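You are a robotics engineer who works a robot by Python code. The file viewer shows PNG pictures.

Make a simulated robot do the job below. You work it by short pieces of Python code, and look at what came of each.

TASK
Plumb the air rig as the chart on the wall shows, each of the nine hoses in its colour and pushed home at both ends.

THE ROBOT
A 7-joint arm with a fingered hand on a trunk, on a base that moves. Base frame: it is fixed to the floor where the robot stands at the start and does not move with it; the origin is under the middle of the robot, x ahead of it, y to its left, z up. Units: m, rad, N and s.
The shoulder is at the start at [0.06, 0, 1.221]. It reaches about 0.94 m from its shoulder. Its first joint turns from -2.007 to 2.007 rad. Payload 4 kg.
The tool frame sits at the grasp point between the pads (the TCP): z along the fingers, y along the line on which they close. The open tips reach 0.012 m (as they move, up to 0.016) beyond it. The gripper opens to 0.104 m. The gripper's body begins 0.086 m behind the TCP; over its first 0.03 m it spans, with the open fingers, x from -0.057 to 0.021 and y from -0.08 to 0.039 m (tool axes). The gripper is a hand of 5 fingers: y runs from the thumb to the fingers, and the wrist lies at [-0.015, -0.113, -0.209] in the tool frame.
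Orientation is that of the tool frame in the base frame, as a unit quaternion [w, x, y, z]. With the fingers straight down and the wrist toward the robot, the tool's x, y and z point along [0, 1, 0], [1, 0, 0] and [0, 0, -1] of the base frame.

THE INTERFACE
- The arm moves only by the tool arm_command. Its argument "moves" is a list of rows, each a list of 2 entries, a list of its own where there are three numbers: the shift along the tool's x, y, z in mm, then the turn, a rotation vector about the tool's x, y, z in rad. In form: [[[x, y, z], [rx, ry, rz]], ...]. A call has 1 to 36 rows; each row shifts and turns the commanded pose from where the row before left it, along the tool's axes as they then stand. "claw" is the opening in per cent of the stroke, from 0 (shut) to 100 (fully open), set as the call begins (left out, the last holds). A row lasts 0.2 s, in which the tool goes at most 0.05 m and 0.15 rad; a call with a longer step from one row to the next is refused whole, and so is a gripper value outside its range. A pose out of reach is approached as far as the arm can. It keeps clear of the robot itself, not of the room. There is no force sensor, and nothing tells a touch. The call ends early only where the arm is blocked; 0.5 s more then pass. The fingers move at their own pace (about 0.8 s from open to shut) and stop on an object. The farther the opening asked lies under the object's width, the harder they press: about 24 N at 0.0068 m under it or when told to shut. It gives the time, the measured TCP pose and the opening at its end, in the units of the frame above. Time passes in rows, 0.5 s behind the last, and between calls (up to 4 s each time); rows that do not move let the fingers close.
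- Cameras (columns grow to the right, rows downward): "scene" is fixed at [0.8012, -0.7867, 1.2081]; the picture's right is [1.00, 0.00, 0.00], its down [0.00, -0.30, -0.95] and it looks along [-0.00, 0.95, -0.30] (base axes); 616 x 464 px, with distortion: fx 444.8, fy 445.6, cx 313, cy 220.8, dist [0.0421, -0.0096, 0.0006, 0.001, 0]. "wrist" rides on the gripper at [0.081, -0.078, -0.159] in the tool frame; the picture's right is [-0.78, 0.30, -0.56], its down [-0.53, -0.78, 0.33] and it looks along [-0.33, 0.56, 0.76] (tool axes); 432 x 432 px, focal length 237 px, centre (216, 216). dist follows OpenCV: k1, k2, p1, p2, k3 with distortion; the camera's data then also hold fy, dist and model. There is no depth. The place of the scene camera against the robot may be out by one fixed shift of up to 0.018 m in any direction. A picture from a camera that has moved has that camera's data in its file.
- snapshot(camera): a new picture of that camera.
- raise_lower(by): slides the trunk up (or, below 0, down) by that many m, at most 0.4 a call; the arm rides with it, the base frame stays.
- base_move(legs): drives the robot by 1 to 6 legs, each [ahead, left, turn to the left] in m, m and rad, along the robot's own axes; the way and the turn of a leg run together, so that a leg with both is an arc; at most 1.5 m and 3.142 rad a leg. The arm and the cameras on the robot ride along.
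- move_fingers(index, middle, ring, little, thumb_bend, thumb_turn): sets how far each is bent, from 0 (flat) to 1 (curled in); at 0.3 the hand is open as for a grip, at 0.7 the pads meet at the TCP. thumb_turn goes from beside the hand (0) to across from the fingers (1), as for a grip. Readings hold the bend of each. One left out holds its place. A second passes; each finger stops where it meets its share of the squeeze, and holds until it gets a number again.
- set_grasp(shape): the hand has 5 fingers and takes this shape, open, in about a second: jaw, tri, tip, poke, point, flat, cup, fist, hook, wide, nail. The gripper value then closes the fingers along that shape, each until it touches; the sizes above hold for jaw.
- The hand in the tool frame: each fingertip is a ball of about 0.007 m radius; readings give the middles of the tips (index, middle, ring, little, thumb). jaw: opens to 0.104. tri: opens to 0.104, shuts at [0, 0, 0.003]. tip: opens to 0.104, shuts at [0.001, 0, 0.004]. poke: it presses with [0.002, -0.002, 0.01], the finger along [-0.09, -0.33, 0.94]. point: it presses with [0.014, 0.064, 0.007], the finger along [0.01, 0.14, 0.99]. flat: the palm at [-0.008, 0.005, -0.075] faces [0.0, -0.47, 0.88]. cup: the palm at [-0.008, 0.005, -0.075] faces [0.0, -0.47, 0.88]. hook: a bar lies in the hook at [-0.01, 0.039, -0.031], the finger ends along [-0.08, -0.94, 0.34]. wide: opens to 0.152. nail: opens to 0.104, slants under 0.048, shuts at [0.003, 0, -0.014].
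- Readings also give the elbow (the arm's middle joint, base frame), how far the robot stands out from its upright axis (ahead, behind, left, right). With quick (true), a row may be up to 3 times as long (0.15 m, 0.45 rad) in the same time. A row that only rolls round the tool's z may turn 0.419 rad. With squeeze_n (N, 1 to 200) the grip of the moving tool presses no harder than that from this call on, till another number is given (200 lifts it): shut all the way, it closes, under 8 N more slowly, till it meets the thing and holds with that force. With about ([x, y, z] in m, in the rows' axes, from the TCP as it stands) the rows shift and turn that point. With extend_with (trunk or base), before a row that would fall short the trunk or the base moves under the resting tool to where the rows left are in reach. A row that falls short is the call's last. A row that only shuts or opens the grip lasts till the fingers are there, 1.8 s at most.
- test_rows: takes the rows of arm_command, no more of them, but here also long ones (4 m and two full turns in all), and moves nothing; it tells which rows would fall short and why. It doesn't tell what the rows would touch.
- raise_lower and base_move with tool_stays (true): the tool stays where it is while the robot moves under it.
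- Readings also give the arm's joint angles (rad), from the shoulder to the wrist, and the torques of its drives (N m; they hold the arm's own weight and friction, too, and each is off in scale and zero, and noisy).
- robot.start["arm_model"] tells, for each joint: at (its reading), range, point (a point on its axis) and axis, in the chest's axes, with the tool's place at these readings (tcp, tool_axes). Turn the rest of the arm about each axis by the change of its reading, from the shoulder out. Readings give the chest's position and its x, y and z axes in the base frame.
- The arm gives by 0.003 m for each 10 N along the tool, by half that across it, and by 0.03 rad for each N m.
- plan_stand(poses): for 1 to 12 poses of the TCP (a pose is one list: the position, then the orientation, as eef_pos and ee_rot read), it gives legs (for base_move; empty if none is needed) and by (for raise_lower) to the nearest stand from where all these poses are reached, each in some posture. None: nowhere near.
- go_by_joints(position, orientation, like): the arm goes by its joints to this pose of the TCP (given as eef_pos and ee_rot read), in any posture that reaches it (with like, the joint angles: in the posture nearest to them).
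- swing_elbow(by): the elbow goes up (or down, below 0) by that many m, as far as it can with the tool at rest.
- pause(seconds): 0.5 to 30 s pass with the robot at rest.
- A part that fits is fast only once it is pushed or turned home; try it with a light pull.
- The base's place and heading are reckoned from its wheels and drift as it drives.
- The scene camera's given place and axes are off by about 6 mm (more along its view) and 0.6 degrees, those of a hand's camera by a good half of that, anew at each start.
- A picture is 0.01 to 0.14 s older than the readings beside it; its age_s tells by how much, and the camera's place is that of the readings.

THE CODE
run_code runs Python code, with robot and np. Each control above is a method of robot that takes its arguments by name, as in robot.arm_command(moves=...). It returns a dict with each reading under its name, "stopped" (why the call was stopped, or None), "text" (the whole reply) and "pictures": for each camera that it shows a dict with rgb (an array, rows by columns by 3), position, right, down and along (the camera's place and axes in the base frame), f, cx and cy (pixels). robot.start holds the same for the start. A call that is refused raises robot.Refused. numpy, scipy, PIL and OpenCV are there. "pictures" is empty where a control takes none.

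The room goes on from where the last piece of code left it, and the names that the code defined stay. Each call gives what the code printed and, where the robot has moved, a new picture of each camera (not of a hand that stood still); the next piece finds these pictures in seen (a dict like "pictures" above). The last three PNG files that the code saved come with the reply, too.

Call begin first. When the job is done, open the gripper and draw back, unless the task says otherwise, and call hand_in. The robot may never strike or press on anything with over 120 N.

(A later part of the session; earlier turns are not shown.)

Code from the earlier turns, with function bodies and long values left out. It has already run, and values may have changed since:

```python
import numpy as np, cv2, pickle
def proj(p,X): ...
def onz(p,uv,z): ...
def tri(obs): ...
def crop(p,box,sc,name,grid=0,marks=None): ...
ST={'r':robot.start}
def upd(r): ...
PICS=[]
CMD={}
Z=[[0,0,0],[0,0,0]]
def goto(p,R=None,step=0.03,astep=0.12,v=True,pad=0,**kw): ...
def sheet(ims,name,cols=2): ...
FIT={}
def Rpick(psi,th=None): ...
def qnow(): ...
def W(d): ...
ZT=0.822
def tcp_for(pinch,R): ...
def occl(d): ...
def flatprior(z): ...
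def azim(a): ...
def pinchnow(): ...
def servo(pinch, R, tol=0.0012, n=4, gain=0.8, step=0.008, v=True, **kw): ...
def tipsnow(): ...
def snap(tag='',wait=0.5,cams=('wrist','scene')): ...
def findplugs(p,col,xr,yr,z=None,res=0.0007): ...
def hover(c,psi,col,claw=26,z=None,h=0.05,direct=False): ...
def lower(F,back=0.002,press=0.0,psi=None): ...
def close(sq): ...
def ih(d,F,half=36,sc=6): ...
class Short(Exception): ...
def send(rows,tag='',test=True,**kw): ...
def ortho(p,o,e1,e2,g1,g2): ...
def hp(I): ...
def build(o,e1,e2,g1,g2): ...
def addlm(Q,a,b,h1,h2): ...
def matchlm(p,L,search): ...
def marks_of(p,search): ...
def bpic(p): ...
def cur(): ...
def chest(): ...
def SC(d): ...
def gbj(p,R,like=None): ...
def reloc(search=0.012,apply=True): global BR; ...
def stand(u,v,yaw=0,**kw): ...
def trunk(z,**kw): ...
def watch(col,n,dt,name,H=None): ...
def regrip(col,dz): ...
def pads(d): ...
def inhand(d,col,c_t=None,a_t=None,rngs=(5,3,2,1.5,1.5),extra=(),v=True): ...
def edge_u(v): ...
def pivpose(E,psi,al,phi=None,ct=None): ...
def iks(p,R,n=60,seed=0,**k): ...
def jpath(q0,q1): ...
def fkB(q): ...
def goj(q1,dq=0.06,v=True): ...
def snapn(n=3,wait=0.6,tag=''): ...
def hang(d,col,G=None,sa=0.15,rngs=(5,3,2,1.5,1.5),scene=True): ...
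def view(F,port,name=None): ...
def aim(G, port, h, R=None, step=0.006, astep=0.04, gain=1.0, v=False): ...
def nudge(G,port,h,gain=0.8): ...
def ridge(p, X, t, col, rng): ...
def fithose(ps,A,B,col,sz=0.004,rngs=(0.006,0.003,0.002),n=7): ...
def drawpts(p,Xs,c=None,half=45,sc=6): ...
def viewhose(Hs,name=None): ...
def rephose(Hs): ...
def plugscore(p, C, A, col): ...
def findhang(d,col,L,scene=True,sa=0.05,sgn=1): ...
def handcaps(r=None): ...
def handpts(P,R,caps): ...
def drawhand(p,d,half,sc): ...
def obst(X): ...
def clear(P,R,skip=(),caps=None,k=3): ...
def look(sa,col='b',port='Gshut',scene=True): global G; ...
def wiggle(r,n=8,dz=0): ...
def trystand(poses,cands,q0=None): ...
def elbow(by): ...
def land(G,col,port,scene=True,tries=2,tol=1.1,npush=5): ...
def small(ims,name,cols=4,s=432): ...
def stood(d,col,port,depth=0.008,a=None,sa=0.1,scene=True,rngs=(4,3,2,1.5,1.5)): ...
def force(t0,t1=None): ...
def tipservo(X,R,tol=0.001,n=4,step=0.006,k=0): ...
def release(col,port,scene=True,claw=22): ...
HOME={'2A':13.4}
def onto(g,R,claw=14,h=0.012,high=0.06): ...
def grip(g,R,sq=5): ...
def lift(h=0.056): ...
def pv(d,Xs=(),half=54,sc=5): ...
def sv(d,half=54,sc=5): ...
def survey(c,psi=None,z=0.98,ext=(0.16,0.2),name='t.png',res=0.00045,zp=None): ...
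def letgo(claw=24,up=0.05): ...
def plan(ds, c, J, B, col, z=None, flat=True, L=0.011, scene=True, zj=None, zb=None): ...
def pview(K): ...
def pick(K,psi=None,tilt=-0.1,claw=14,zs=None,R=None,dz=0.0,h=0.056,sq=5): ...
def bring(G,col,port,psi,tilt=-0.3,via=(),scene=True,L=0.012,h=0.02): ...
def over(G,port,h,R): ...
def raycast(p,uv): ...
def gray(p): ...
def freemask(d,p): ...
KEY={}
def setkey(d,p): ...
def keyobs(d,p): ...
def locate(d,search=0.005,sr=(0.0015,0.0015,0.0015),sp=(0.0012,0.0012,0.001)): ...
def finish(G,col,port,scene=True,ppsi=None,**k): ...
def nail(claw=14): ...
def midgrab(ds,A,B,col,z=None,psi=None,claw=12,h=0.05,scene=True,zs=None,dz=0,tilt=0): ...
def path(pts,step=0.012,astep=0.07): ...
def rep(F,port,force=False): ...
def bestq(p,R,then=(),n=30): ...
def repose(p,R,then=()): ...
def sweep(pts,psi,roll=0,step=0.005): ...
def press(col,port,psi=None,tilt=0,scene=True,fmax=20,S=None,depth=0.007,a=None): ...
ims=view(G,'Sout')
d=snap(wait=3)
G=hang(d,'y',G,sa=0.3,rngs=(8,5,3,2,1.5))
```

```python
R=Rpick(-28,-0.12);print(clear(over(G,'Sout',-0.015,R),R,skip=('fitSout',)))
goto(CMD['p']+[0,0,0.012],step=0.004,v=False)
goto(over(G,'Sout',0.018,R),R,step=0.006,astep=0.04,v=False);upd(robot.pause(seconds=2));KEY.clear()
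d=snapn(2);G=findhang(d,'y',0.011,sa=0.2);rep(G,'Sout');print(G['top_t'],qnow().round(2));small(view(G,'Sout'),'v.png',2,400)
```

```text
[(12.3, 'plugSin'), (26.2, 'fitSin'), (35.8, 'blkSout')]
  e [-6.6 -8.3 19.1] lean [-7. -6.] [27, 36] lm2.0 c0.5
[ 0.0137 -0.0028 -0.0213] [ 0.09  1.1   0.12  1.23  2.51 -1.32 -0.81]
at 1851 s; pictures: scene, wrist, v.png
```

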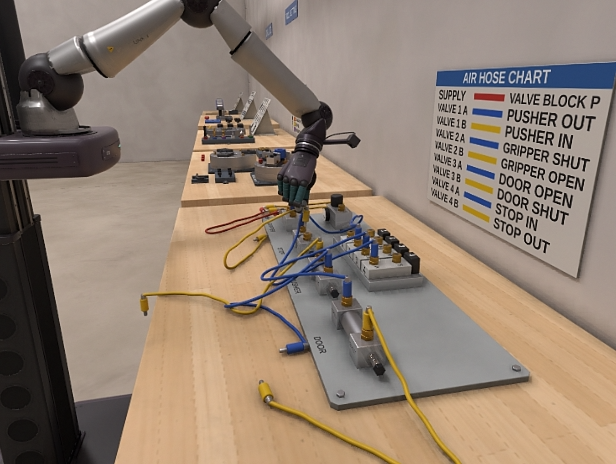

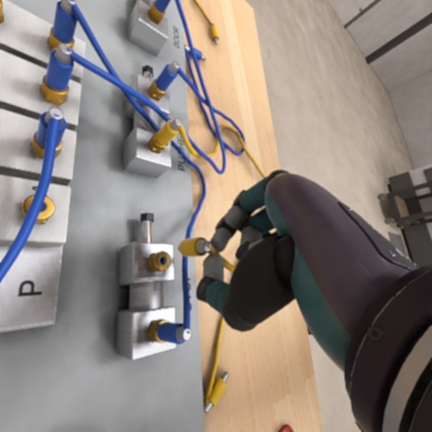

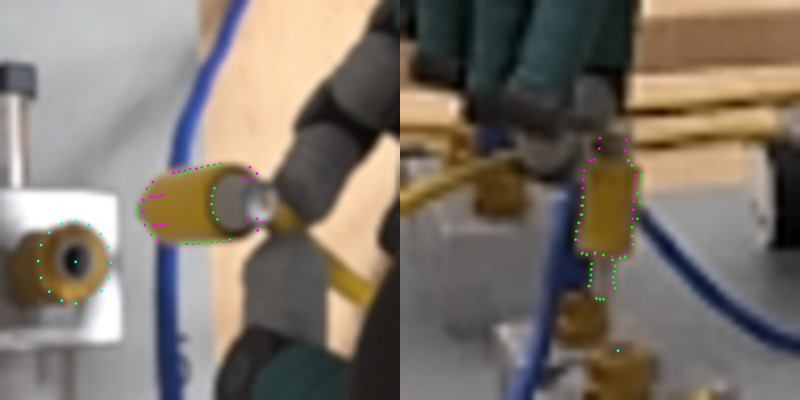

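```python
src=open('lib25.py').read().replace("npush=5):","npush=5,sf=0.04):").replace("look(0.04)","look(sf)").replace("look(0.04,-0.001)","look(sf,-0.001)").replace("np.linalg.norm(e()[:2])>12","np.linalg.norm(e()[:2])>13")
open('lib25.py','w').write(src);exec(src)
G,S=finish(G,'y','Sout',sf=0.2)
```

```text
e [ 0.2 -0.6  9.4] lean [-6. -8.] [27, 37] lm2.7 c0.7
  e [-0.6 -3.2  2.3] lean [ -6. -11.] [22, 35] lm2.8 c0.6
  e [-1.1  0.1  2.6] lean [ -5. -10.] [23, 34] lm2.8 c0.5
  e [-0.2  1.1  4.6] lean [-6. -9.] [24, 34] lm2.6 c0.8
  e [-0.6  0.1  3.2] lean [-5. -9.] [24, 32] lm2.7 c0.6
  e [ 0.5  0.2 -1.7] lean [ -7. -10.] [23, 30] lm1.7 c0.4
  e [-0.1  0.1 -3.7] lean [-3. -6.] [28, 23] lm1.6 c0.5
  e [ 0.2 -0.  -4. ] lean [ 0. -1.] [29, 19] lm1.6 c0.4
  e [ 0.1  0.2 -6.1] lean [-1.  1.] [27, 18] lm1.6 c0.4
  e [-0.1  0.  -7.2] lean [ 0. -1.] [29, 17] lm1.6 c0.2
landed True
  e [ 0.2  0.2 -6.5] lean [ 1. -0.] [28, 34] lm1.6 c0.5
  e [ 0.1  0.7 -6.4] lean [ 1. -1.] [27, 33] lm1.0 c0.7
tip err [-0.4  0.4  0.2]
  press (-0,1,46.6)1N (-1,-0,46.6)6N (-0,-1,44.1)12N (0,2,39.9)8N (1,4,39.6)12N (-0,1,37.6)18N (1,0,37.0)23N
  e [ -0.2   0.6 -11. ] lean [-1.  0.] [21, 30] lm1.0 c0.4
home False 10.976503075965539
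at 1890 s; pictures: scene, wrist, v.png
```

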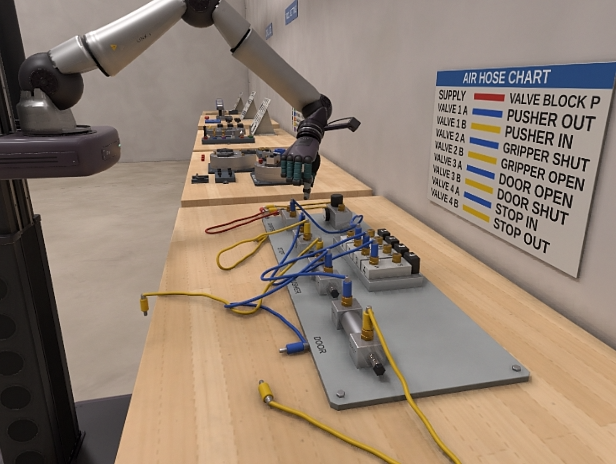

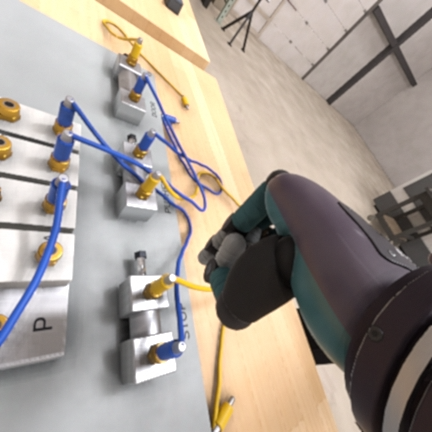

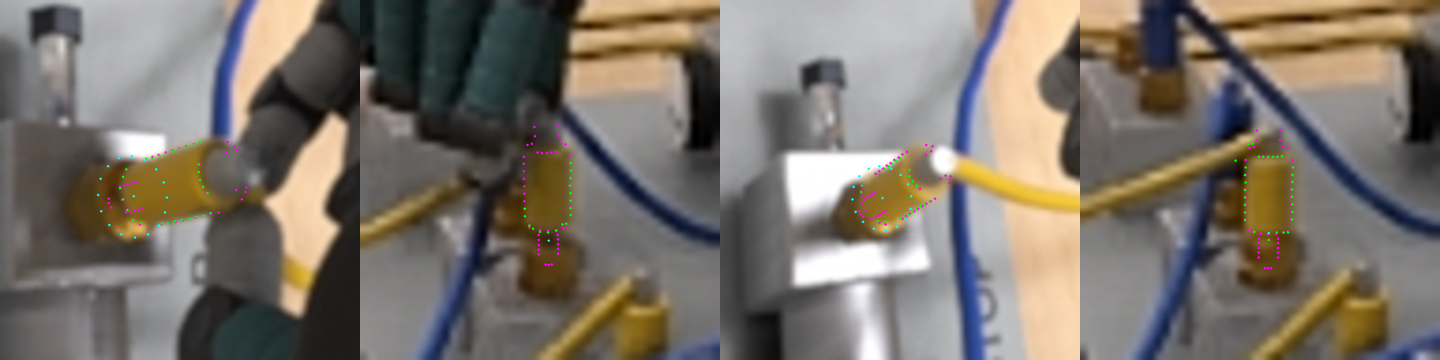

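```python
HOME['Sout']=(11.0,37.0,23)
nail();goto(CMD['p']+[0,0,0.05],v=False)
R=Rpick(70,0);repose([0.9,0.08,1.08],R,[([0.96,0.11,0.92],Rpick(70,0)),([0.72,0.03,0.97],Rpick(120,0))])
da=snap();goto([0.93,0.04,1.03],Rpick(110,0));db=snap()
pa,pb=locate(da)[2],locate(db)[2]
sheet([crop(pa,(60,130,260,330),4,None,grid=20),crop(pb,(60,100,260,300),4,None,grid=20)],'v.png');crop(da['scene'],(280,190,390,260),9,'s.png',grid=10)
```

```text
best 0.2 [ 0.21  0.67  0.21  1.53 -0.79  0.42  0.91]
gbj [0.9  0.08 1.08] err [ 0.6  0.5 -0.5] [ 0.003  0.004 -0.002] q [ 0.23  0.68  0.23  1.52 -0.79  0.42  0.91]
goto [0.93 0.04 1.03] err [ 0.4 -1.   0.7] [ 0.004 -0.001 -0.003] q [ 0.77  1.1   0.92  1.29 -0.71  0.52 -0.26] open 0.0156
at 1904 s; pictures: scene, wrist, v.png, s.png
```

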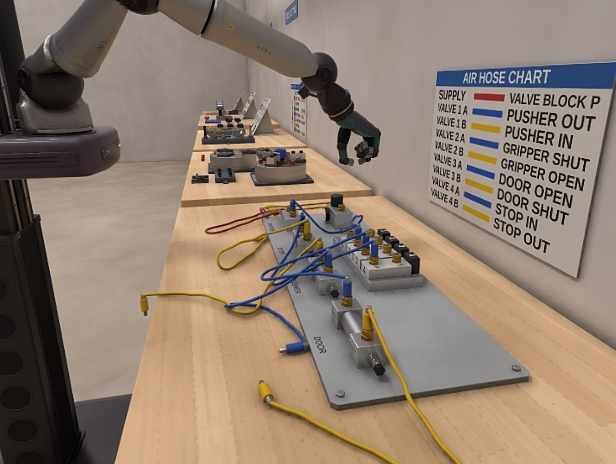

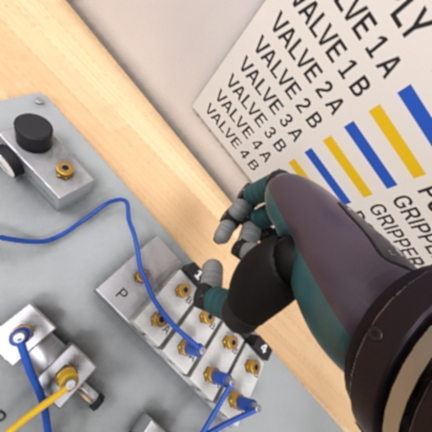

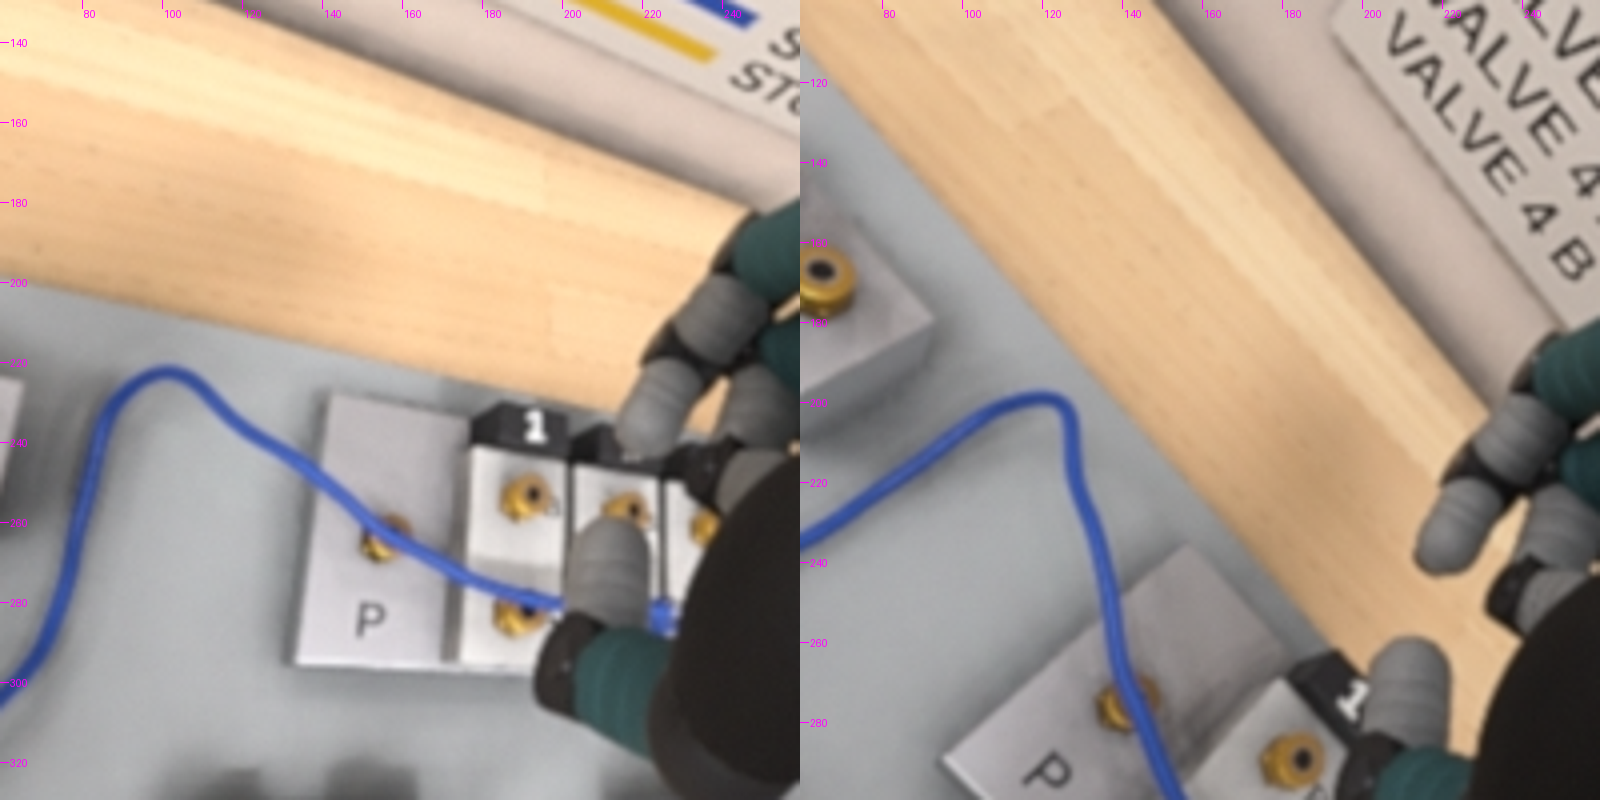

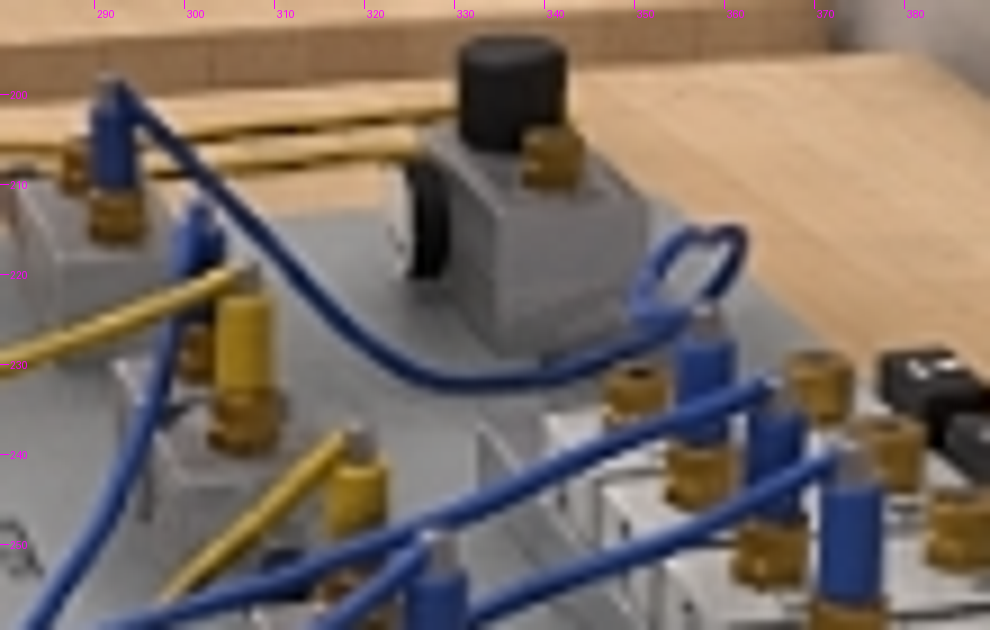

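```python
X,r_=tri([(pa,(101,222)),(pb,(122,198)),(SC(da),(362,216))]);print(X,r_)
A=onz(pa,(114,231),X[2]+0.004);B=onz(pa,(134,246),X[2]+0.008)
Hs=fithose([pa,pb,SC(da)],A,B,'b',sz=0.008);rephose(Hs);viewhose(Hs,'v.png')
g=(Hs['A']+Hs['B'])/2;R=Rpick(azim(Hs['A']-Hs['B']),0);print(g,clear(tcp_for(g,R),R),np.linalg.norm(g-FIT['2A']-[0,0,0.032]))
```

```text
[0.9807 0.1433 0.8783] [0.9, 1.6, 1.1]
hose mid [0.9621 0.1053 0.8771] h 55.1 psi(to plug) 62.8 rise -6.1 [7, 7, 7] cost 0.44
[0.9621 0.1053 0.8771] [(20.0, 'Pblk'), (25.3, 'fitP'), (37.0, 'plate')] 0.17933800662010566
at 1904 s; pictures: v.png
```

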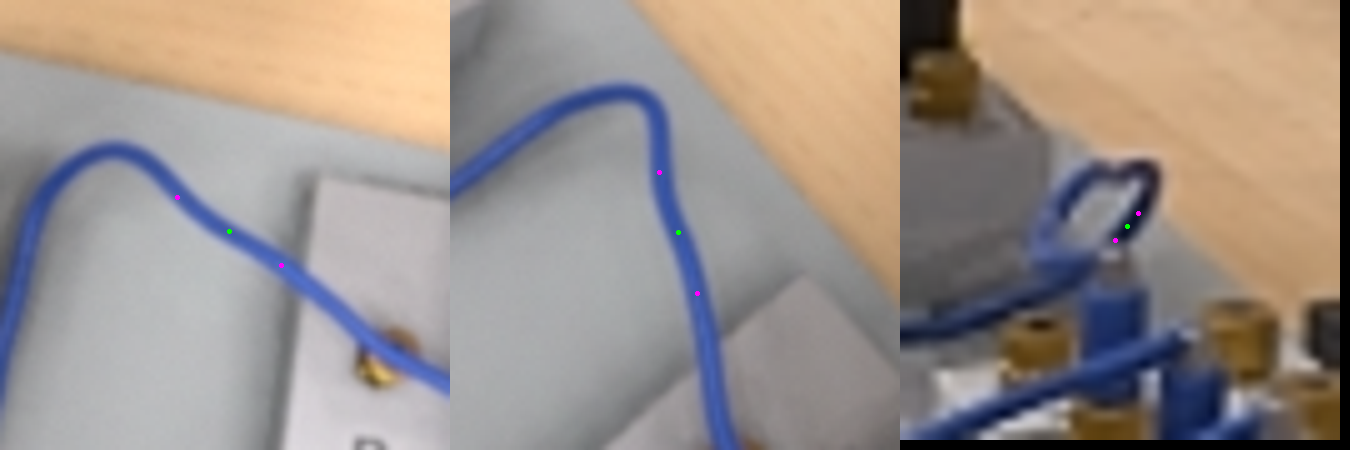

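```python
goto([0.97,0.09,1.0],Rpick(30,0));dc=snap();pc=locate(dc)[2]
Hs=fithose([pa,pb,pc],onz(pa,(114,231),0.888),onz(pa,(134,246),0.893),'b',sz=0.01,rngs=(0.008,0.004,0.002));rephose(Hs);ims=viewhose(Hs)
g=(Hs['A']+Hs['B'])/2;R=Rpick(azim(Hs['A']-Hs['B']),0);g2=g-[0,0,0.011];print(g,clear(tcp_for(g2,R),R))
small(ims,'v.png',3,360)
```

```text
goto [0.97 0.09 1.  ] err [0.4 0.9 0.2] [-0.002 -0.     0.   ] q [-0.12  1.08 -0.11  1.01 -0.66  0.87  1.52] open 0.0156
hose mid [0.9584 0.1087 0.8906] h 68.6 psi(to plug) 59.0 rise -14.0 [7, 7, 7] cost 0.90
[0.9584 0.1087 0.8906] [(23.1, 'Pblk'), (26.3, 'fitP'), (39.5, 'plate')]
at 1907 s; pictures: scene, wrist, v.png
```

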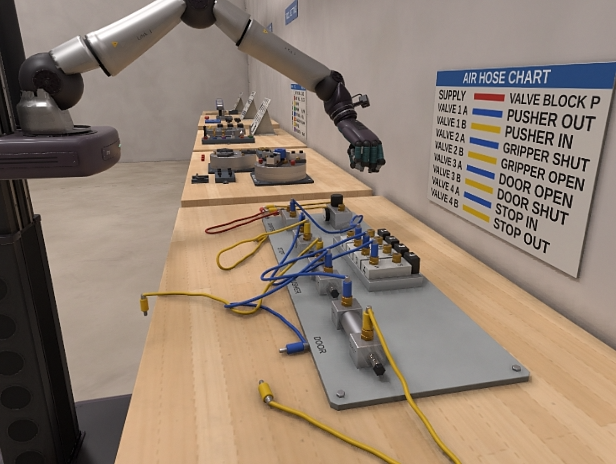

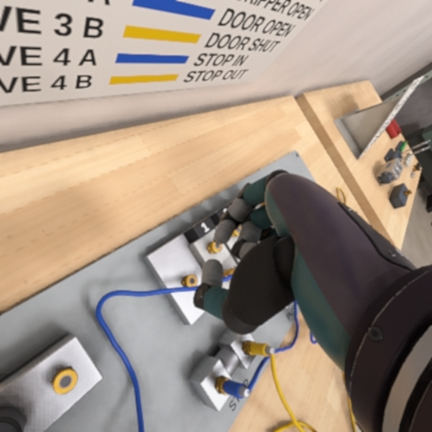

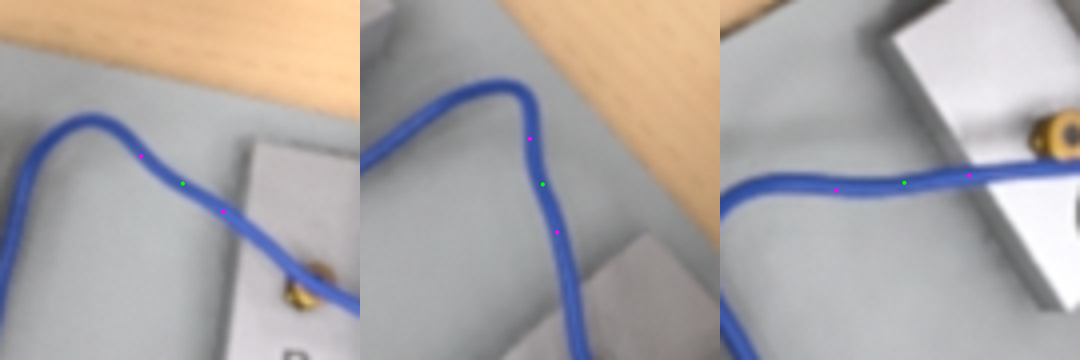

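```python
R=Rpick(60,-0.3);g2=g-[0,0,0.009]
onto(g2,R,claw=24,h=0.022);grip(g2,R);d=snap();ims=[pv(d,[g])]
for pt,ps_ in(([0.958,0.112,0.93],62),([0.94,0.11,1.0],75),([0.87,0.085,1.055],100)):
    R=Rpick(ps_,-0.15);goto(tcp_for(pt,R),R,step=0.01,astep=0.06,v=False)
d=snap();ims+=[pv(d,half=108,sc=3),crop(d['scene'],(250,120,400,270),3,None)];small(ims,'v.png',3,450)
```

```text
pinch err [-0.1  0.4 -0.2] q [-0.16  1.31 -0.12  1.01 -0.88  0.65  1.26]
closed 0.0001 [0.0041, 0.0029, -0.0131] [0.0021, -0.0057, -0.0144]
at 1925 s; pictures: scene, wrist, v.png
```

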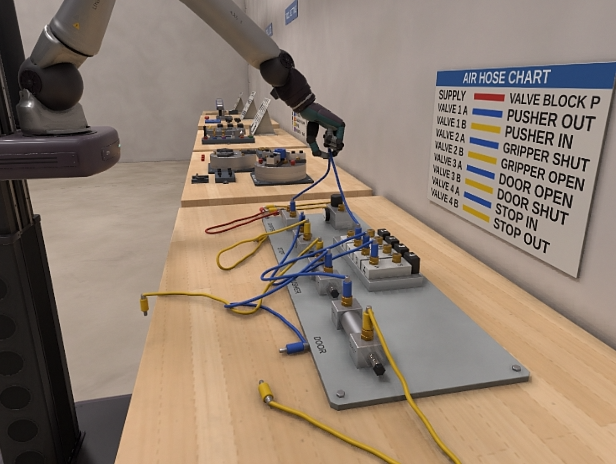

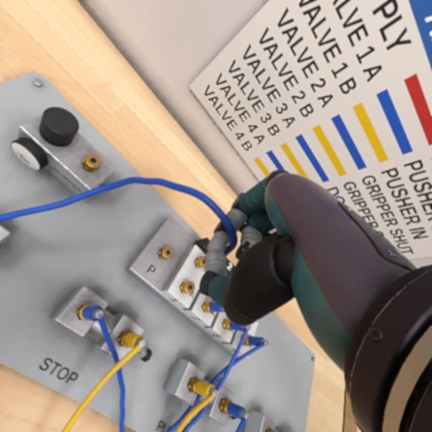

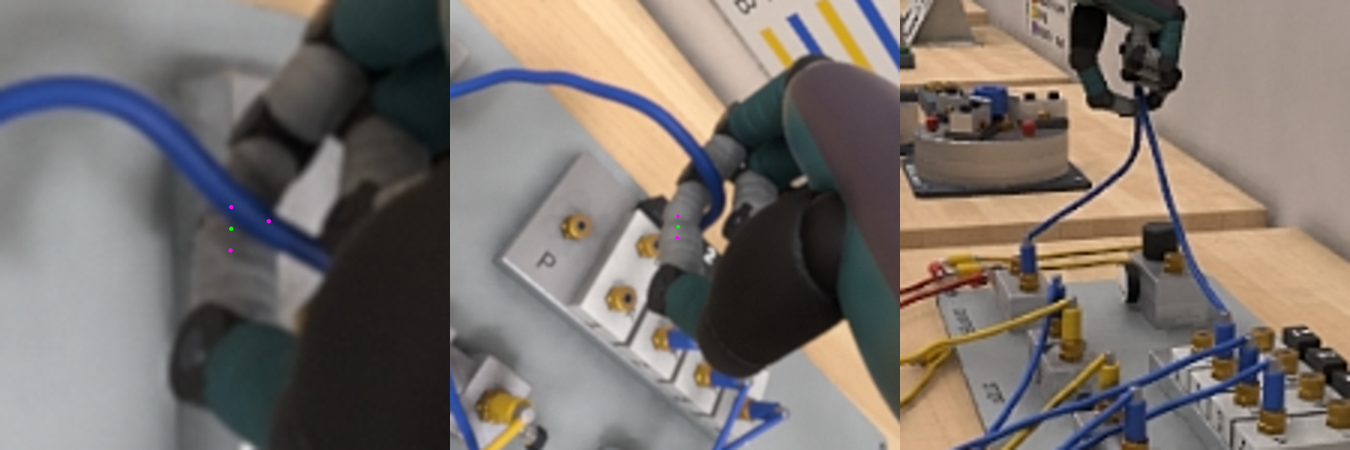

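```python
path([([0.79,0.07,1.04],110),([0.74,0.06,0.99],112),([0.722,0.06,0.955],112)],step=0.01)
d=snap();ims=[pv(d,half=108,sc=3)]
send([Z]*6,claw=50);goto(CMD['p']+[0.0,0,0.02],step=0.005,v=False);d=snap();ims+=[pv(d,half=108,sc=3)]
goto(CMD['p']+[0,0,0.07],step=0.01,v=False);d=snap();ims+=[crop(d['scene'],(220,150,400,330),3,None)];small(ims,'v.png',3,450)
```

```text
at 1942 s; pictures: scene, wrist, v.png
```

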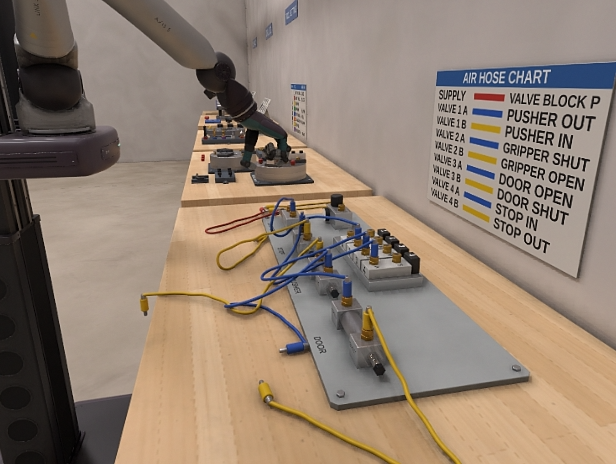

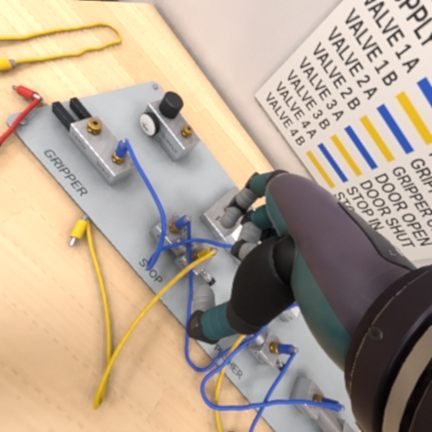

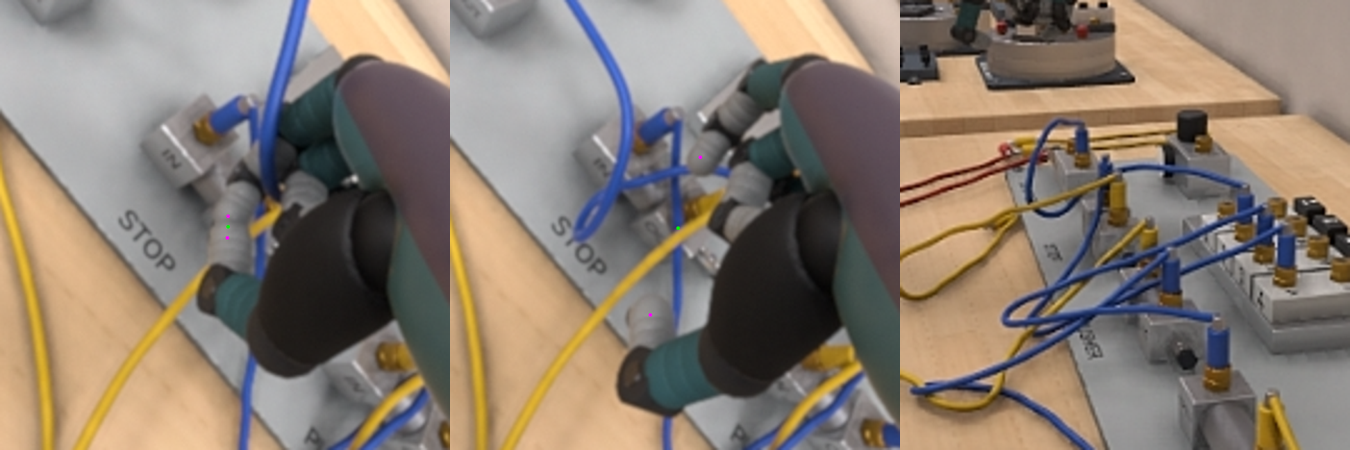

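```python
nail(14)
d=survey([0.72,0.38],70,z=0.99,ext=(0.2,0.18),res=0.0005,name='t2.png')
```

```text
q [-1.41  0.99 -0.98  1.88  0.6   0.32  0.64]
at 1948 s; pictures: scene, wrist, t2.png
```

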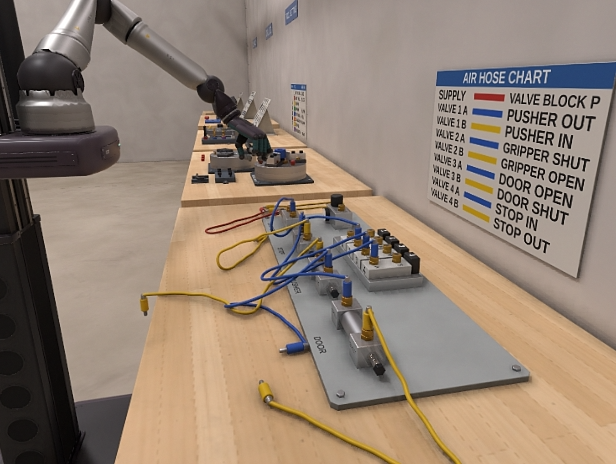

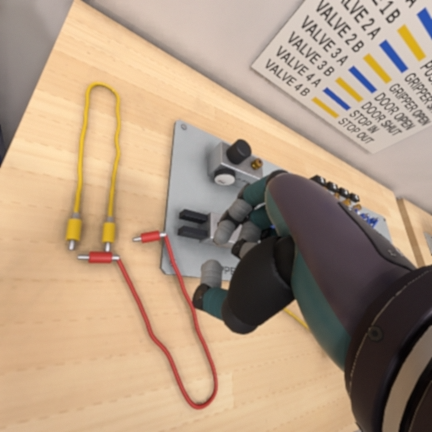

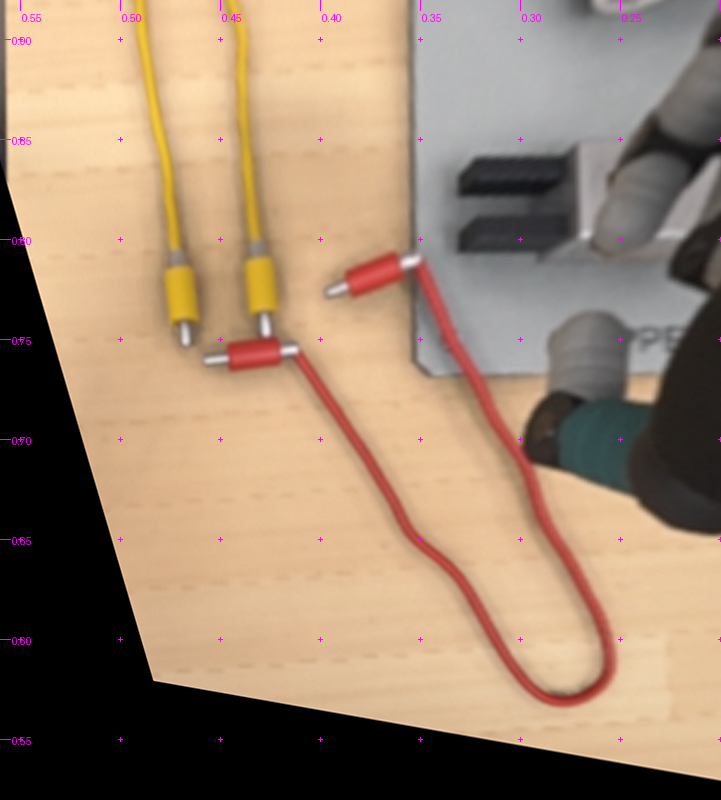

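```python
d0=d;d=survey([0.735,0.405],36,z=0.91,name=None)
c,J,B=[onz(W(d),proj(W(d),[x,y,ZT+0.0074]),ZT+0.006)[:2] for x,y in((0.742,0.433),(0.745,0.411),(0.72,0.394))]
K=plan([d],c,J,B,'r',scene=False,L=0.012);K['g'][2]=ZT+0.006;ims=pview(K)
if K['F']['cost']<1 and K['F']['n'][0]>25:
    G=pick(K,claw=11);ims+=G['ims']
small(ims,'v.png',5,320)
```

```text
q [-1.43  1.43 -1.12  1.52  0.69  0.84  1.34]
plug [0.7421 0.434  0.8294] [-0.12  0.99  0.01] [37] 0.39 | g [0.7341 0.4066 0.8283] psi 35 [7] 0.01
shift [ 0.3  1.2 -0. ] [41] 0.39
pinch err [-0.2  0.3  0.9] q [-1.33  1.64 -1.04  1.27  0.7   0.92  1.45]
closed 0.0005 [0.0044, 0.0028, -0.0129] [0.0026, -0.0133, -0.0146]
hang 1.32 [ 15.3  -4.3 -19.1] [ 0.02 -0.04 -1.  ] [30, 18] 0.72 tips [0.0038, 0.0059, -0.0126] [0.0026, -0.0133, -0.0146]
at 1964 s; pictures: scene, wrist, v.png
```

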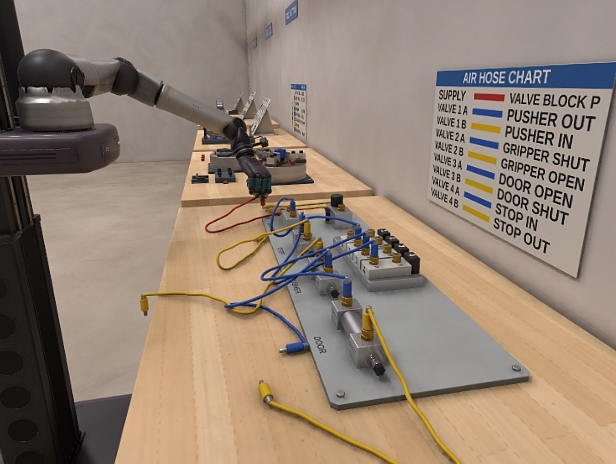

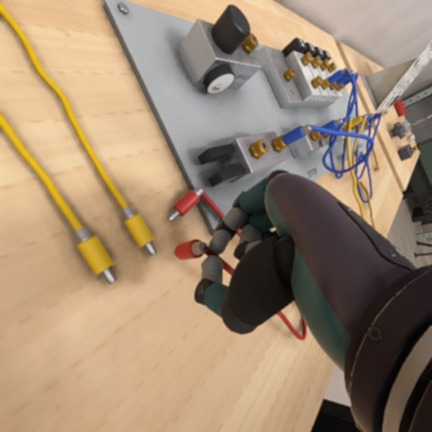

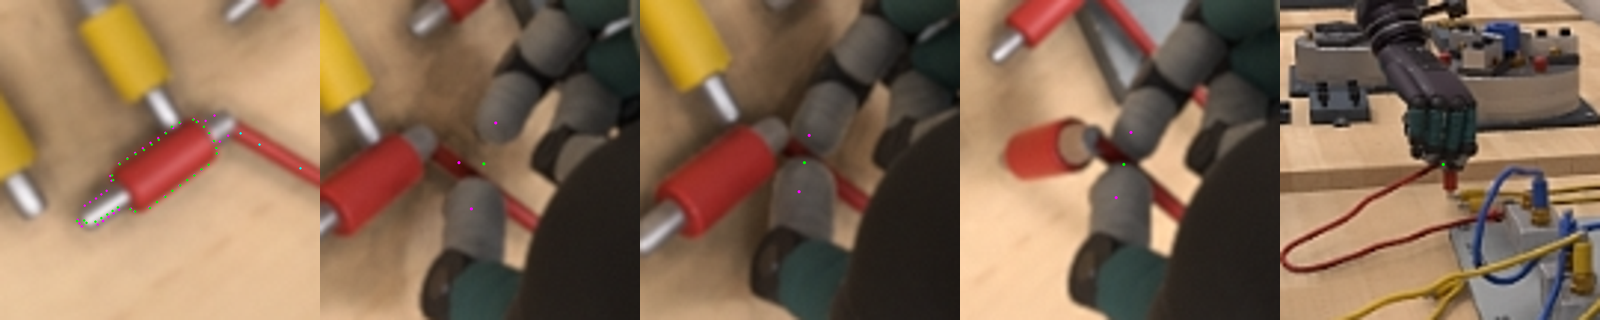

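```python
path([([0.73,0.40,1.0],30),([0.72,0.38,1.15],15)],step=0.015,astep=0.06);print(qnow().round(2))
d=snap();ims=[crop(d['scene'],(170,0,380,300),2,None)]
path([([0.72,0.38,1.29],0),([0.69,0.35,1.30],-20)],step=0.012,astep=0.05);print(qnow().round(2))
d=snap(wait=3);ims+=[crop(d['scene'],(170,0,380,300),2,None)];sheet(ims,'v.png')
```

```text
[-1.45  1.14 -1.44  1.42  0.49  1.42  1.46]
[-1.24  0.87 -1.31  1.08  0.24  2.01  1.96]
at 1982 s; pictures: scene, wrist, v.png
```

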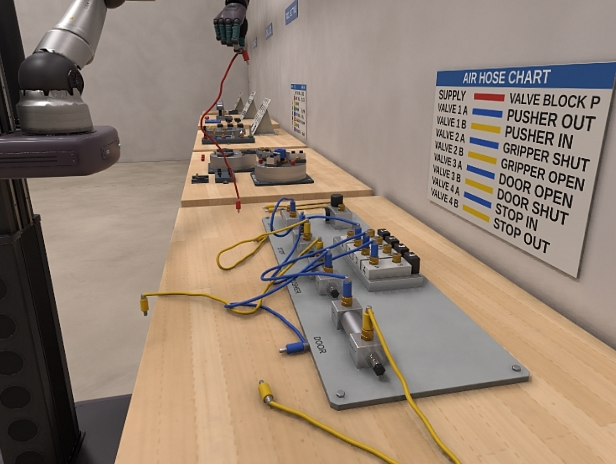

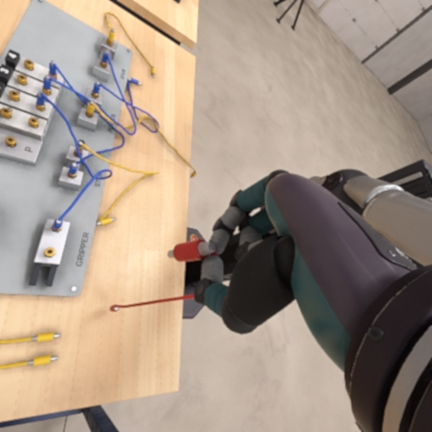

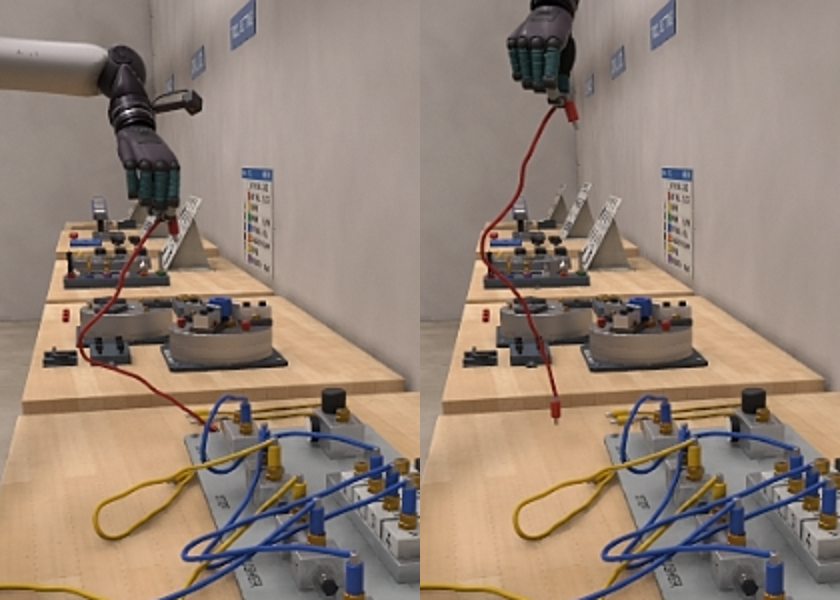

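```python
path([([0.69,0.32,1.23],-20),([0.76,0.22,1.14],-25)],step=0.012,astep=0.05);print(qnow().round(2))
d=snap();ims=[crop(d['scene'],(170,50,400,300),2,None)]
path([([0.87,0.09,1.04],-25)],step=0.012,astep=0.05);print(qnow().round(2))
d=snap(wait=2);ims+=[crop(d['scene'],(170,50,400,300),2,None)]
G=findhang(d,'r',0.012,sa=0.2);print(G['score'],G['top_t'],G['a'])
for ps_ in(-60,-45,-30,-15,0,15):
    R=Rpick(ps_,-0.3);print(ps_,clear(over(G,'P',-0.015,R),R,skip=('fitP',)))
sheet(ims+[pv(d)],'v.png',3)
```

```text
[-0.99  1.03 -1.2   1.33  0.33  1.58  1.89]
[-0.53  1.29 -1.06  0.99  0.39  1.45  1.81]
1.3339639842110944 [ 0.0139 -0.0055 -0.0256] [ 0.2162 -0.072  -0.9737]
-60 [(19.3, 'fit1A'), (19.7, 'valves'), (32.8, 'Pblk')]
-45 [(10.5, 'fit1A'), (14.8, 'valves'), (32.8, 'Pblk')]
-30 [(6.2, 'fit1A'), (12.0, 'valves'), (30.7, 'fit1B')]
-15 [(5.7, 'fit1A'), (11.1, 'valves'), (20.4, 'fit1B')]
0 [(9.2, 'fit1A'), (11.1, 'valves'), (11.2, 'fit1B')]
15 [(6.0, 'fit1B'), (11.1, 'valves'), (14.6, 'fit1A')]
at 1996 s; pictures: scene, wrist, v.png
```

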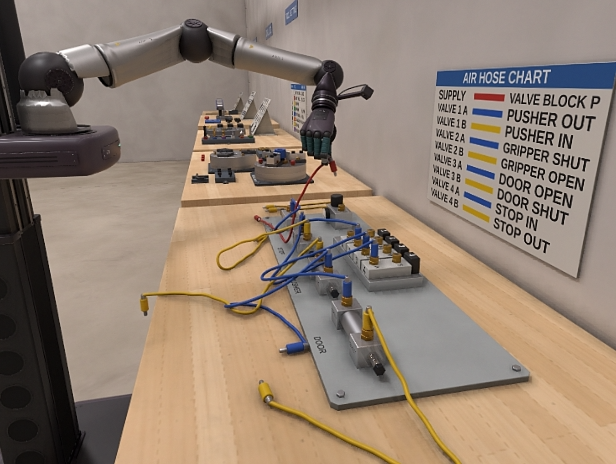

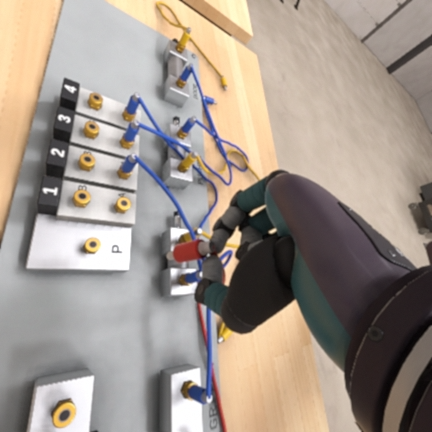

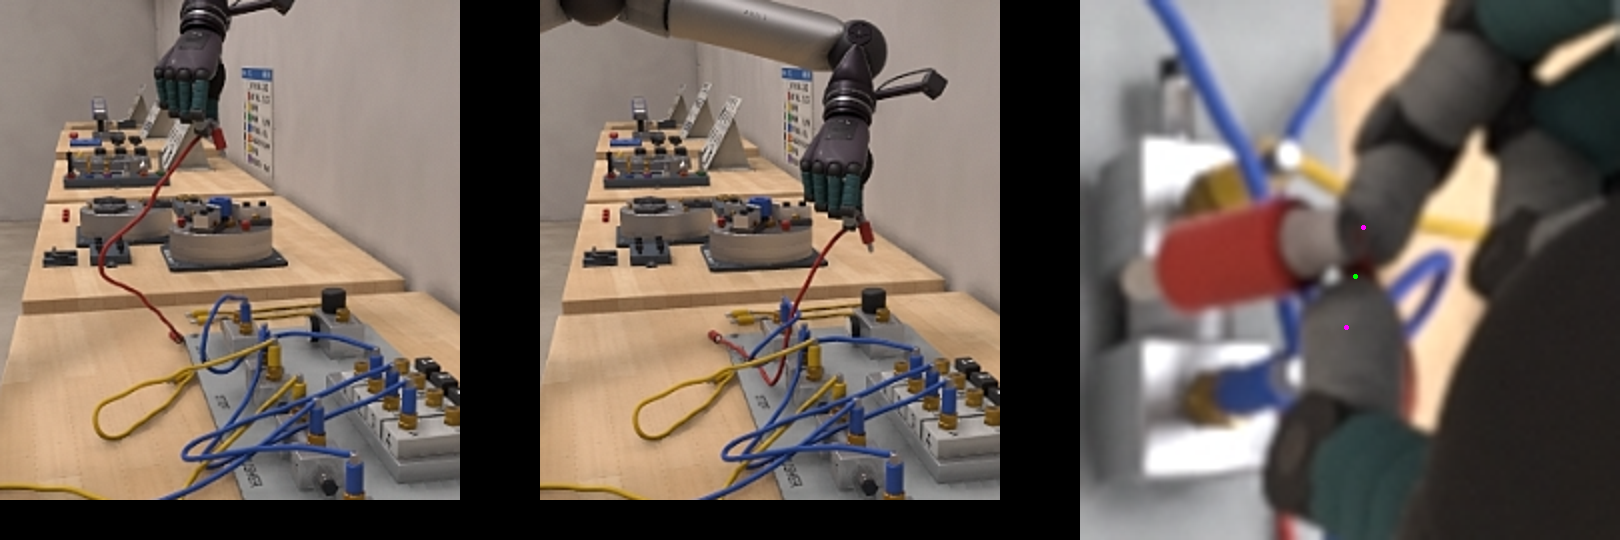

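```python
stand(0.30,0.12,tool_stays=True);print(qnow().round(2),ST['r']['stands out']);KEY.clear();d=reloc()
G=bring(G,'r','P',-15,tilt=-0.25)
G=findhang(G['d'],'r',0.012,sa=0.2);rep(G,'P');print(G['top_t']);small(view(G,'P'),'v.png',2,400)
```

```text
stand [0.3011 0.1204 1.2205] tool [0.8687 0.0918 1.0245]
[-0.73  1.2  -1.1   1.34  0.4   1.31  1.78] [0.657, 0.276, 0.301, 0.276]
reloc [-0.4  0.1 -3.2 -2.2 -2.1 -0.1] 7.0 res 0.12
clear [(4.2, 'fit1A'), (8.6, 'valves'), (19.6, 'fit1B')]
  e [-0.5  0.5 18.1] lean [4. 1.] [37, 32] lm6.0 c0.5
q [-0.41  1.45 -0.93  0.92  0.38  1.38  1.6 ] score 1.42
  e [-0.5  0.5 18.1] lean [4. 1.] [37, 32] lm6.0 c0.5
[ 0.0119 -0.0037 -0.0243]
at 2006 s; pictures: scene, wrist, v.png
```

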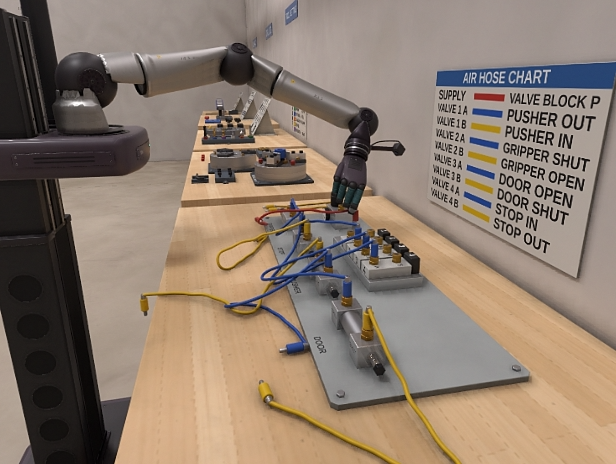

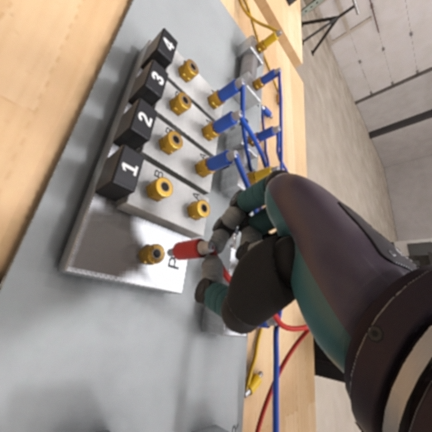

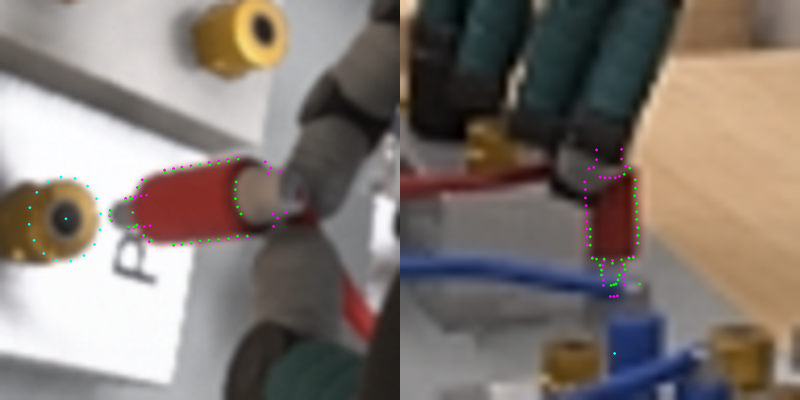

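```python
src=open('lib11.py').read()
src=src.replace("    for A,B,r_ in occ:\n","""    if p['f']>300:
        MM=np.max([colmask(S,k_) for k_ in 'bry' if k_!=col],0)
        for i in range(len(P)):
            if MM[i][np.abs(ts-off[i]-1.2)<1.3].max()>0.6: wt[i]=0
        dc=np.dot(c-p['position'],p['along'])
        occ=list(occ)+[(FIT[k_],FIT[k_]+[0,0,0.029],0.005) for k_ in USED if np.dot(FIT[k_]-p['position'],p['along'])<dc-0.025]
    for A,B,r_ in occ:
""")
open('lib11.py','w').write(src);exec(src)
G=findhang(G['d'] if 'd' in G else PICS[-1],'r',0.012,sa=0.2);rep(G,'P')
src=open('lib25.py').read().replace("G['n'][1]>=8","G['n'][1]>=4");open('lib25.py','w').write(src);exec(src)
G,S=finish(G,'r','P',sf=0.12)
```

```text
e [-0.5  0.5 18.1] lean [4. 1.] [37, 21] lm6.0 c0.5
  e [-0.6 -0.7  9. ] lean [2. 1.] [35, 17] lm5.0 c0.6
  e [-1.1 -0.2  3.4] lean [1. 1.] [33, 13] lm5.0 c0.6
  e [-0.3 -0.3  3.8] lean [1. 1.] [33, 12] lm5.0 c0.6
  e [-1.6 -0.4 -2.3] lean [-0. -1.] [28, 11] lm5.0 c0.6
  e [ 0.2  0.3 -4.6] lean [2. 0.] [30, 11] lm5.0 c0.6
  e [ 0.   0.1 -7.8] lean [2. 1.] [30, 7] lm4.0 c0.6
  e [-0.3 -0.  -9.7] lean [2. 1.] [30, 3] lm4.0 c0.6
poor fit or lean
landed False
at 2016 s; pictures: scene, wrist, v.png
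```

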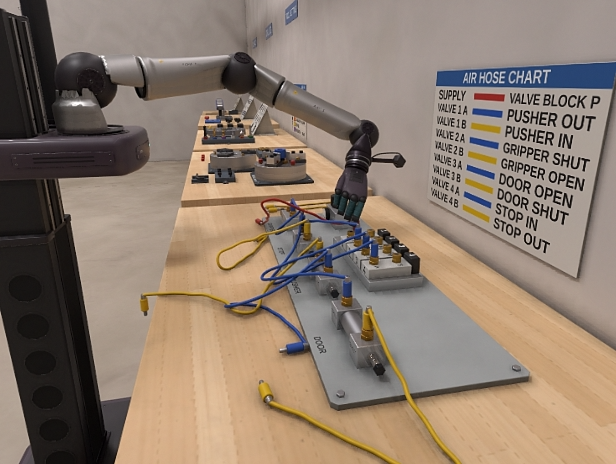

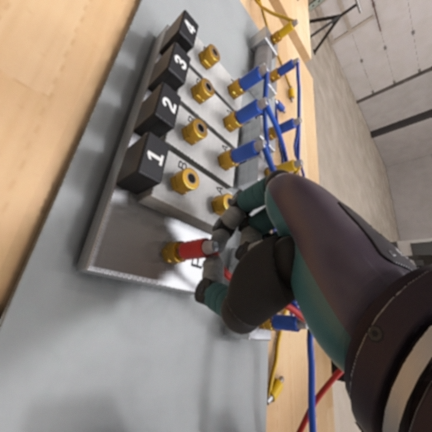

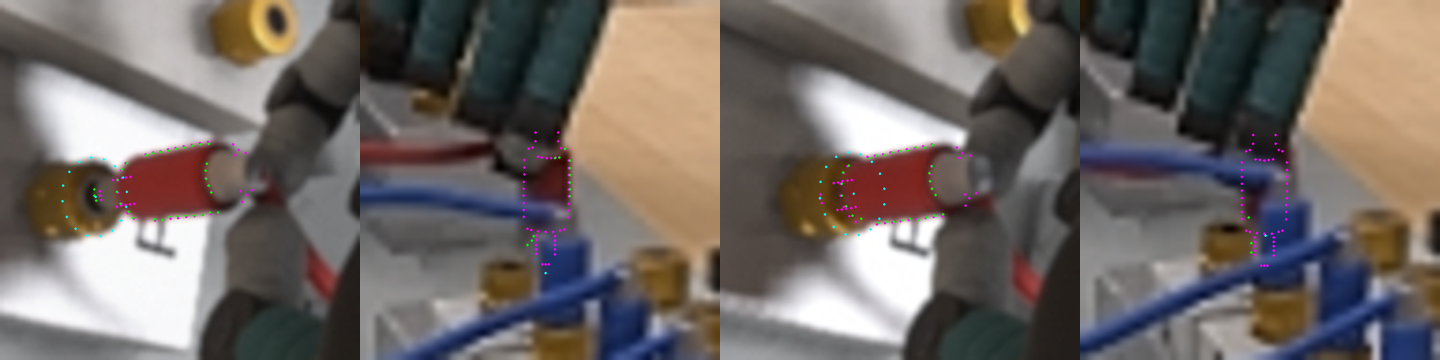

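```python
S=release('r','P',scene=False);ims=S['ims']
if S['depth']>3:
    S=press('r','P',psi=0,scene=False,depth=S['depth']/1000,a=S['a']);ims+=S['ims'];print(S['ok'],S['depth'])
small(ims,'v.png',3,400)
```

```text
e [-0.7 -0.2 -7.3] lean [-1.  1.] [30] lm5.0 c0.9
  e [-0.2  0.1 -9.6] lean [1. 4.] [29] lm4.0 c0.7
tip err [-0.6 -0.  -0.2]
  press (-2,-3,44.9)1N (1,-3,42.6)5N (-1,-7,41.9)9N (-3,-2,38.5)8N (-0,1,38.2)13N (1,-1,37.8)17N (0,1,37.0)22N
  e [  0.6  -0.5 -14.6] lean [ 3. -1.] [26] lm4.0 c0.6
True 14.55171934147459
at 2042 s; pictures: scene, wrist, v.png
```

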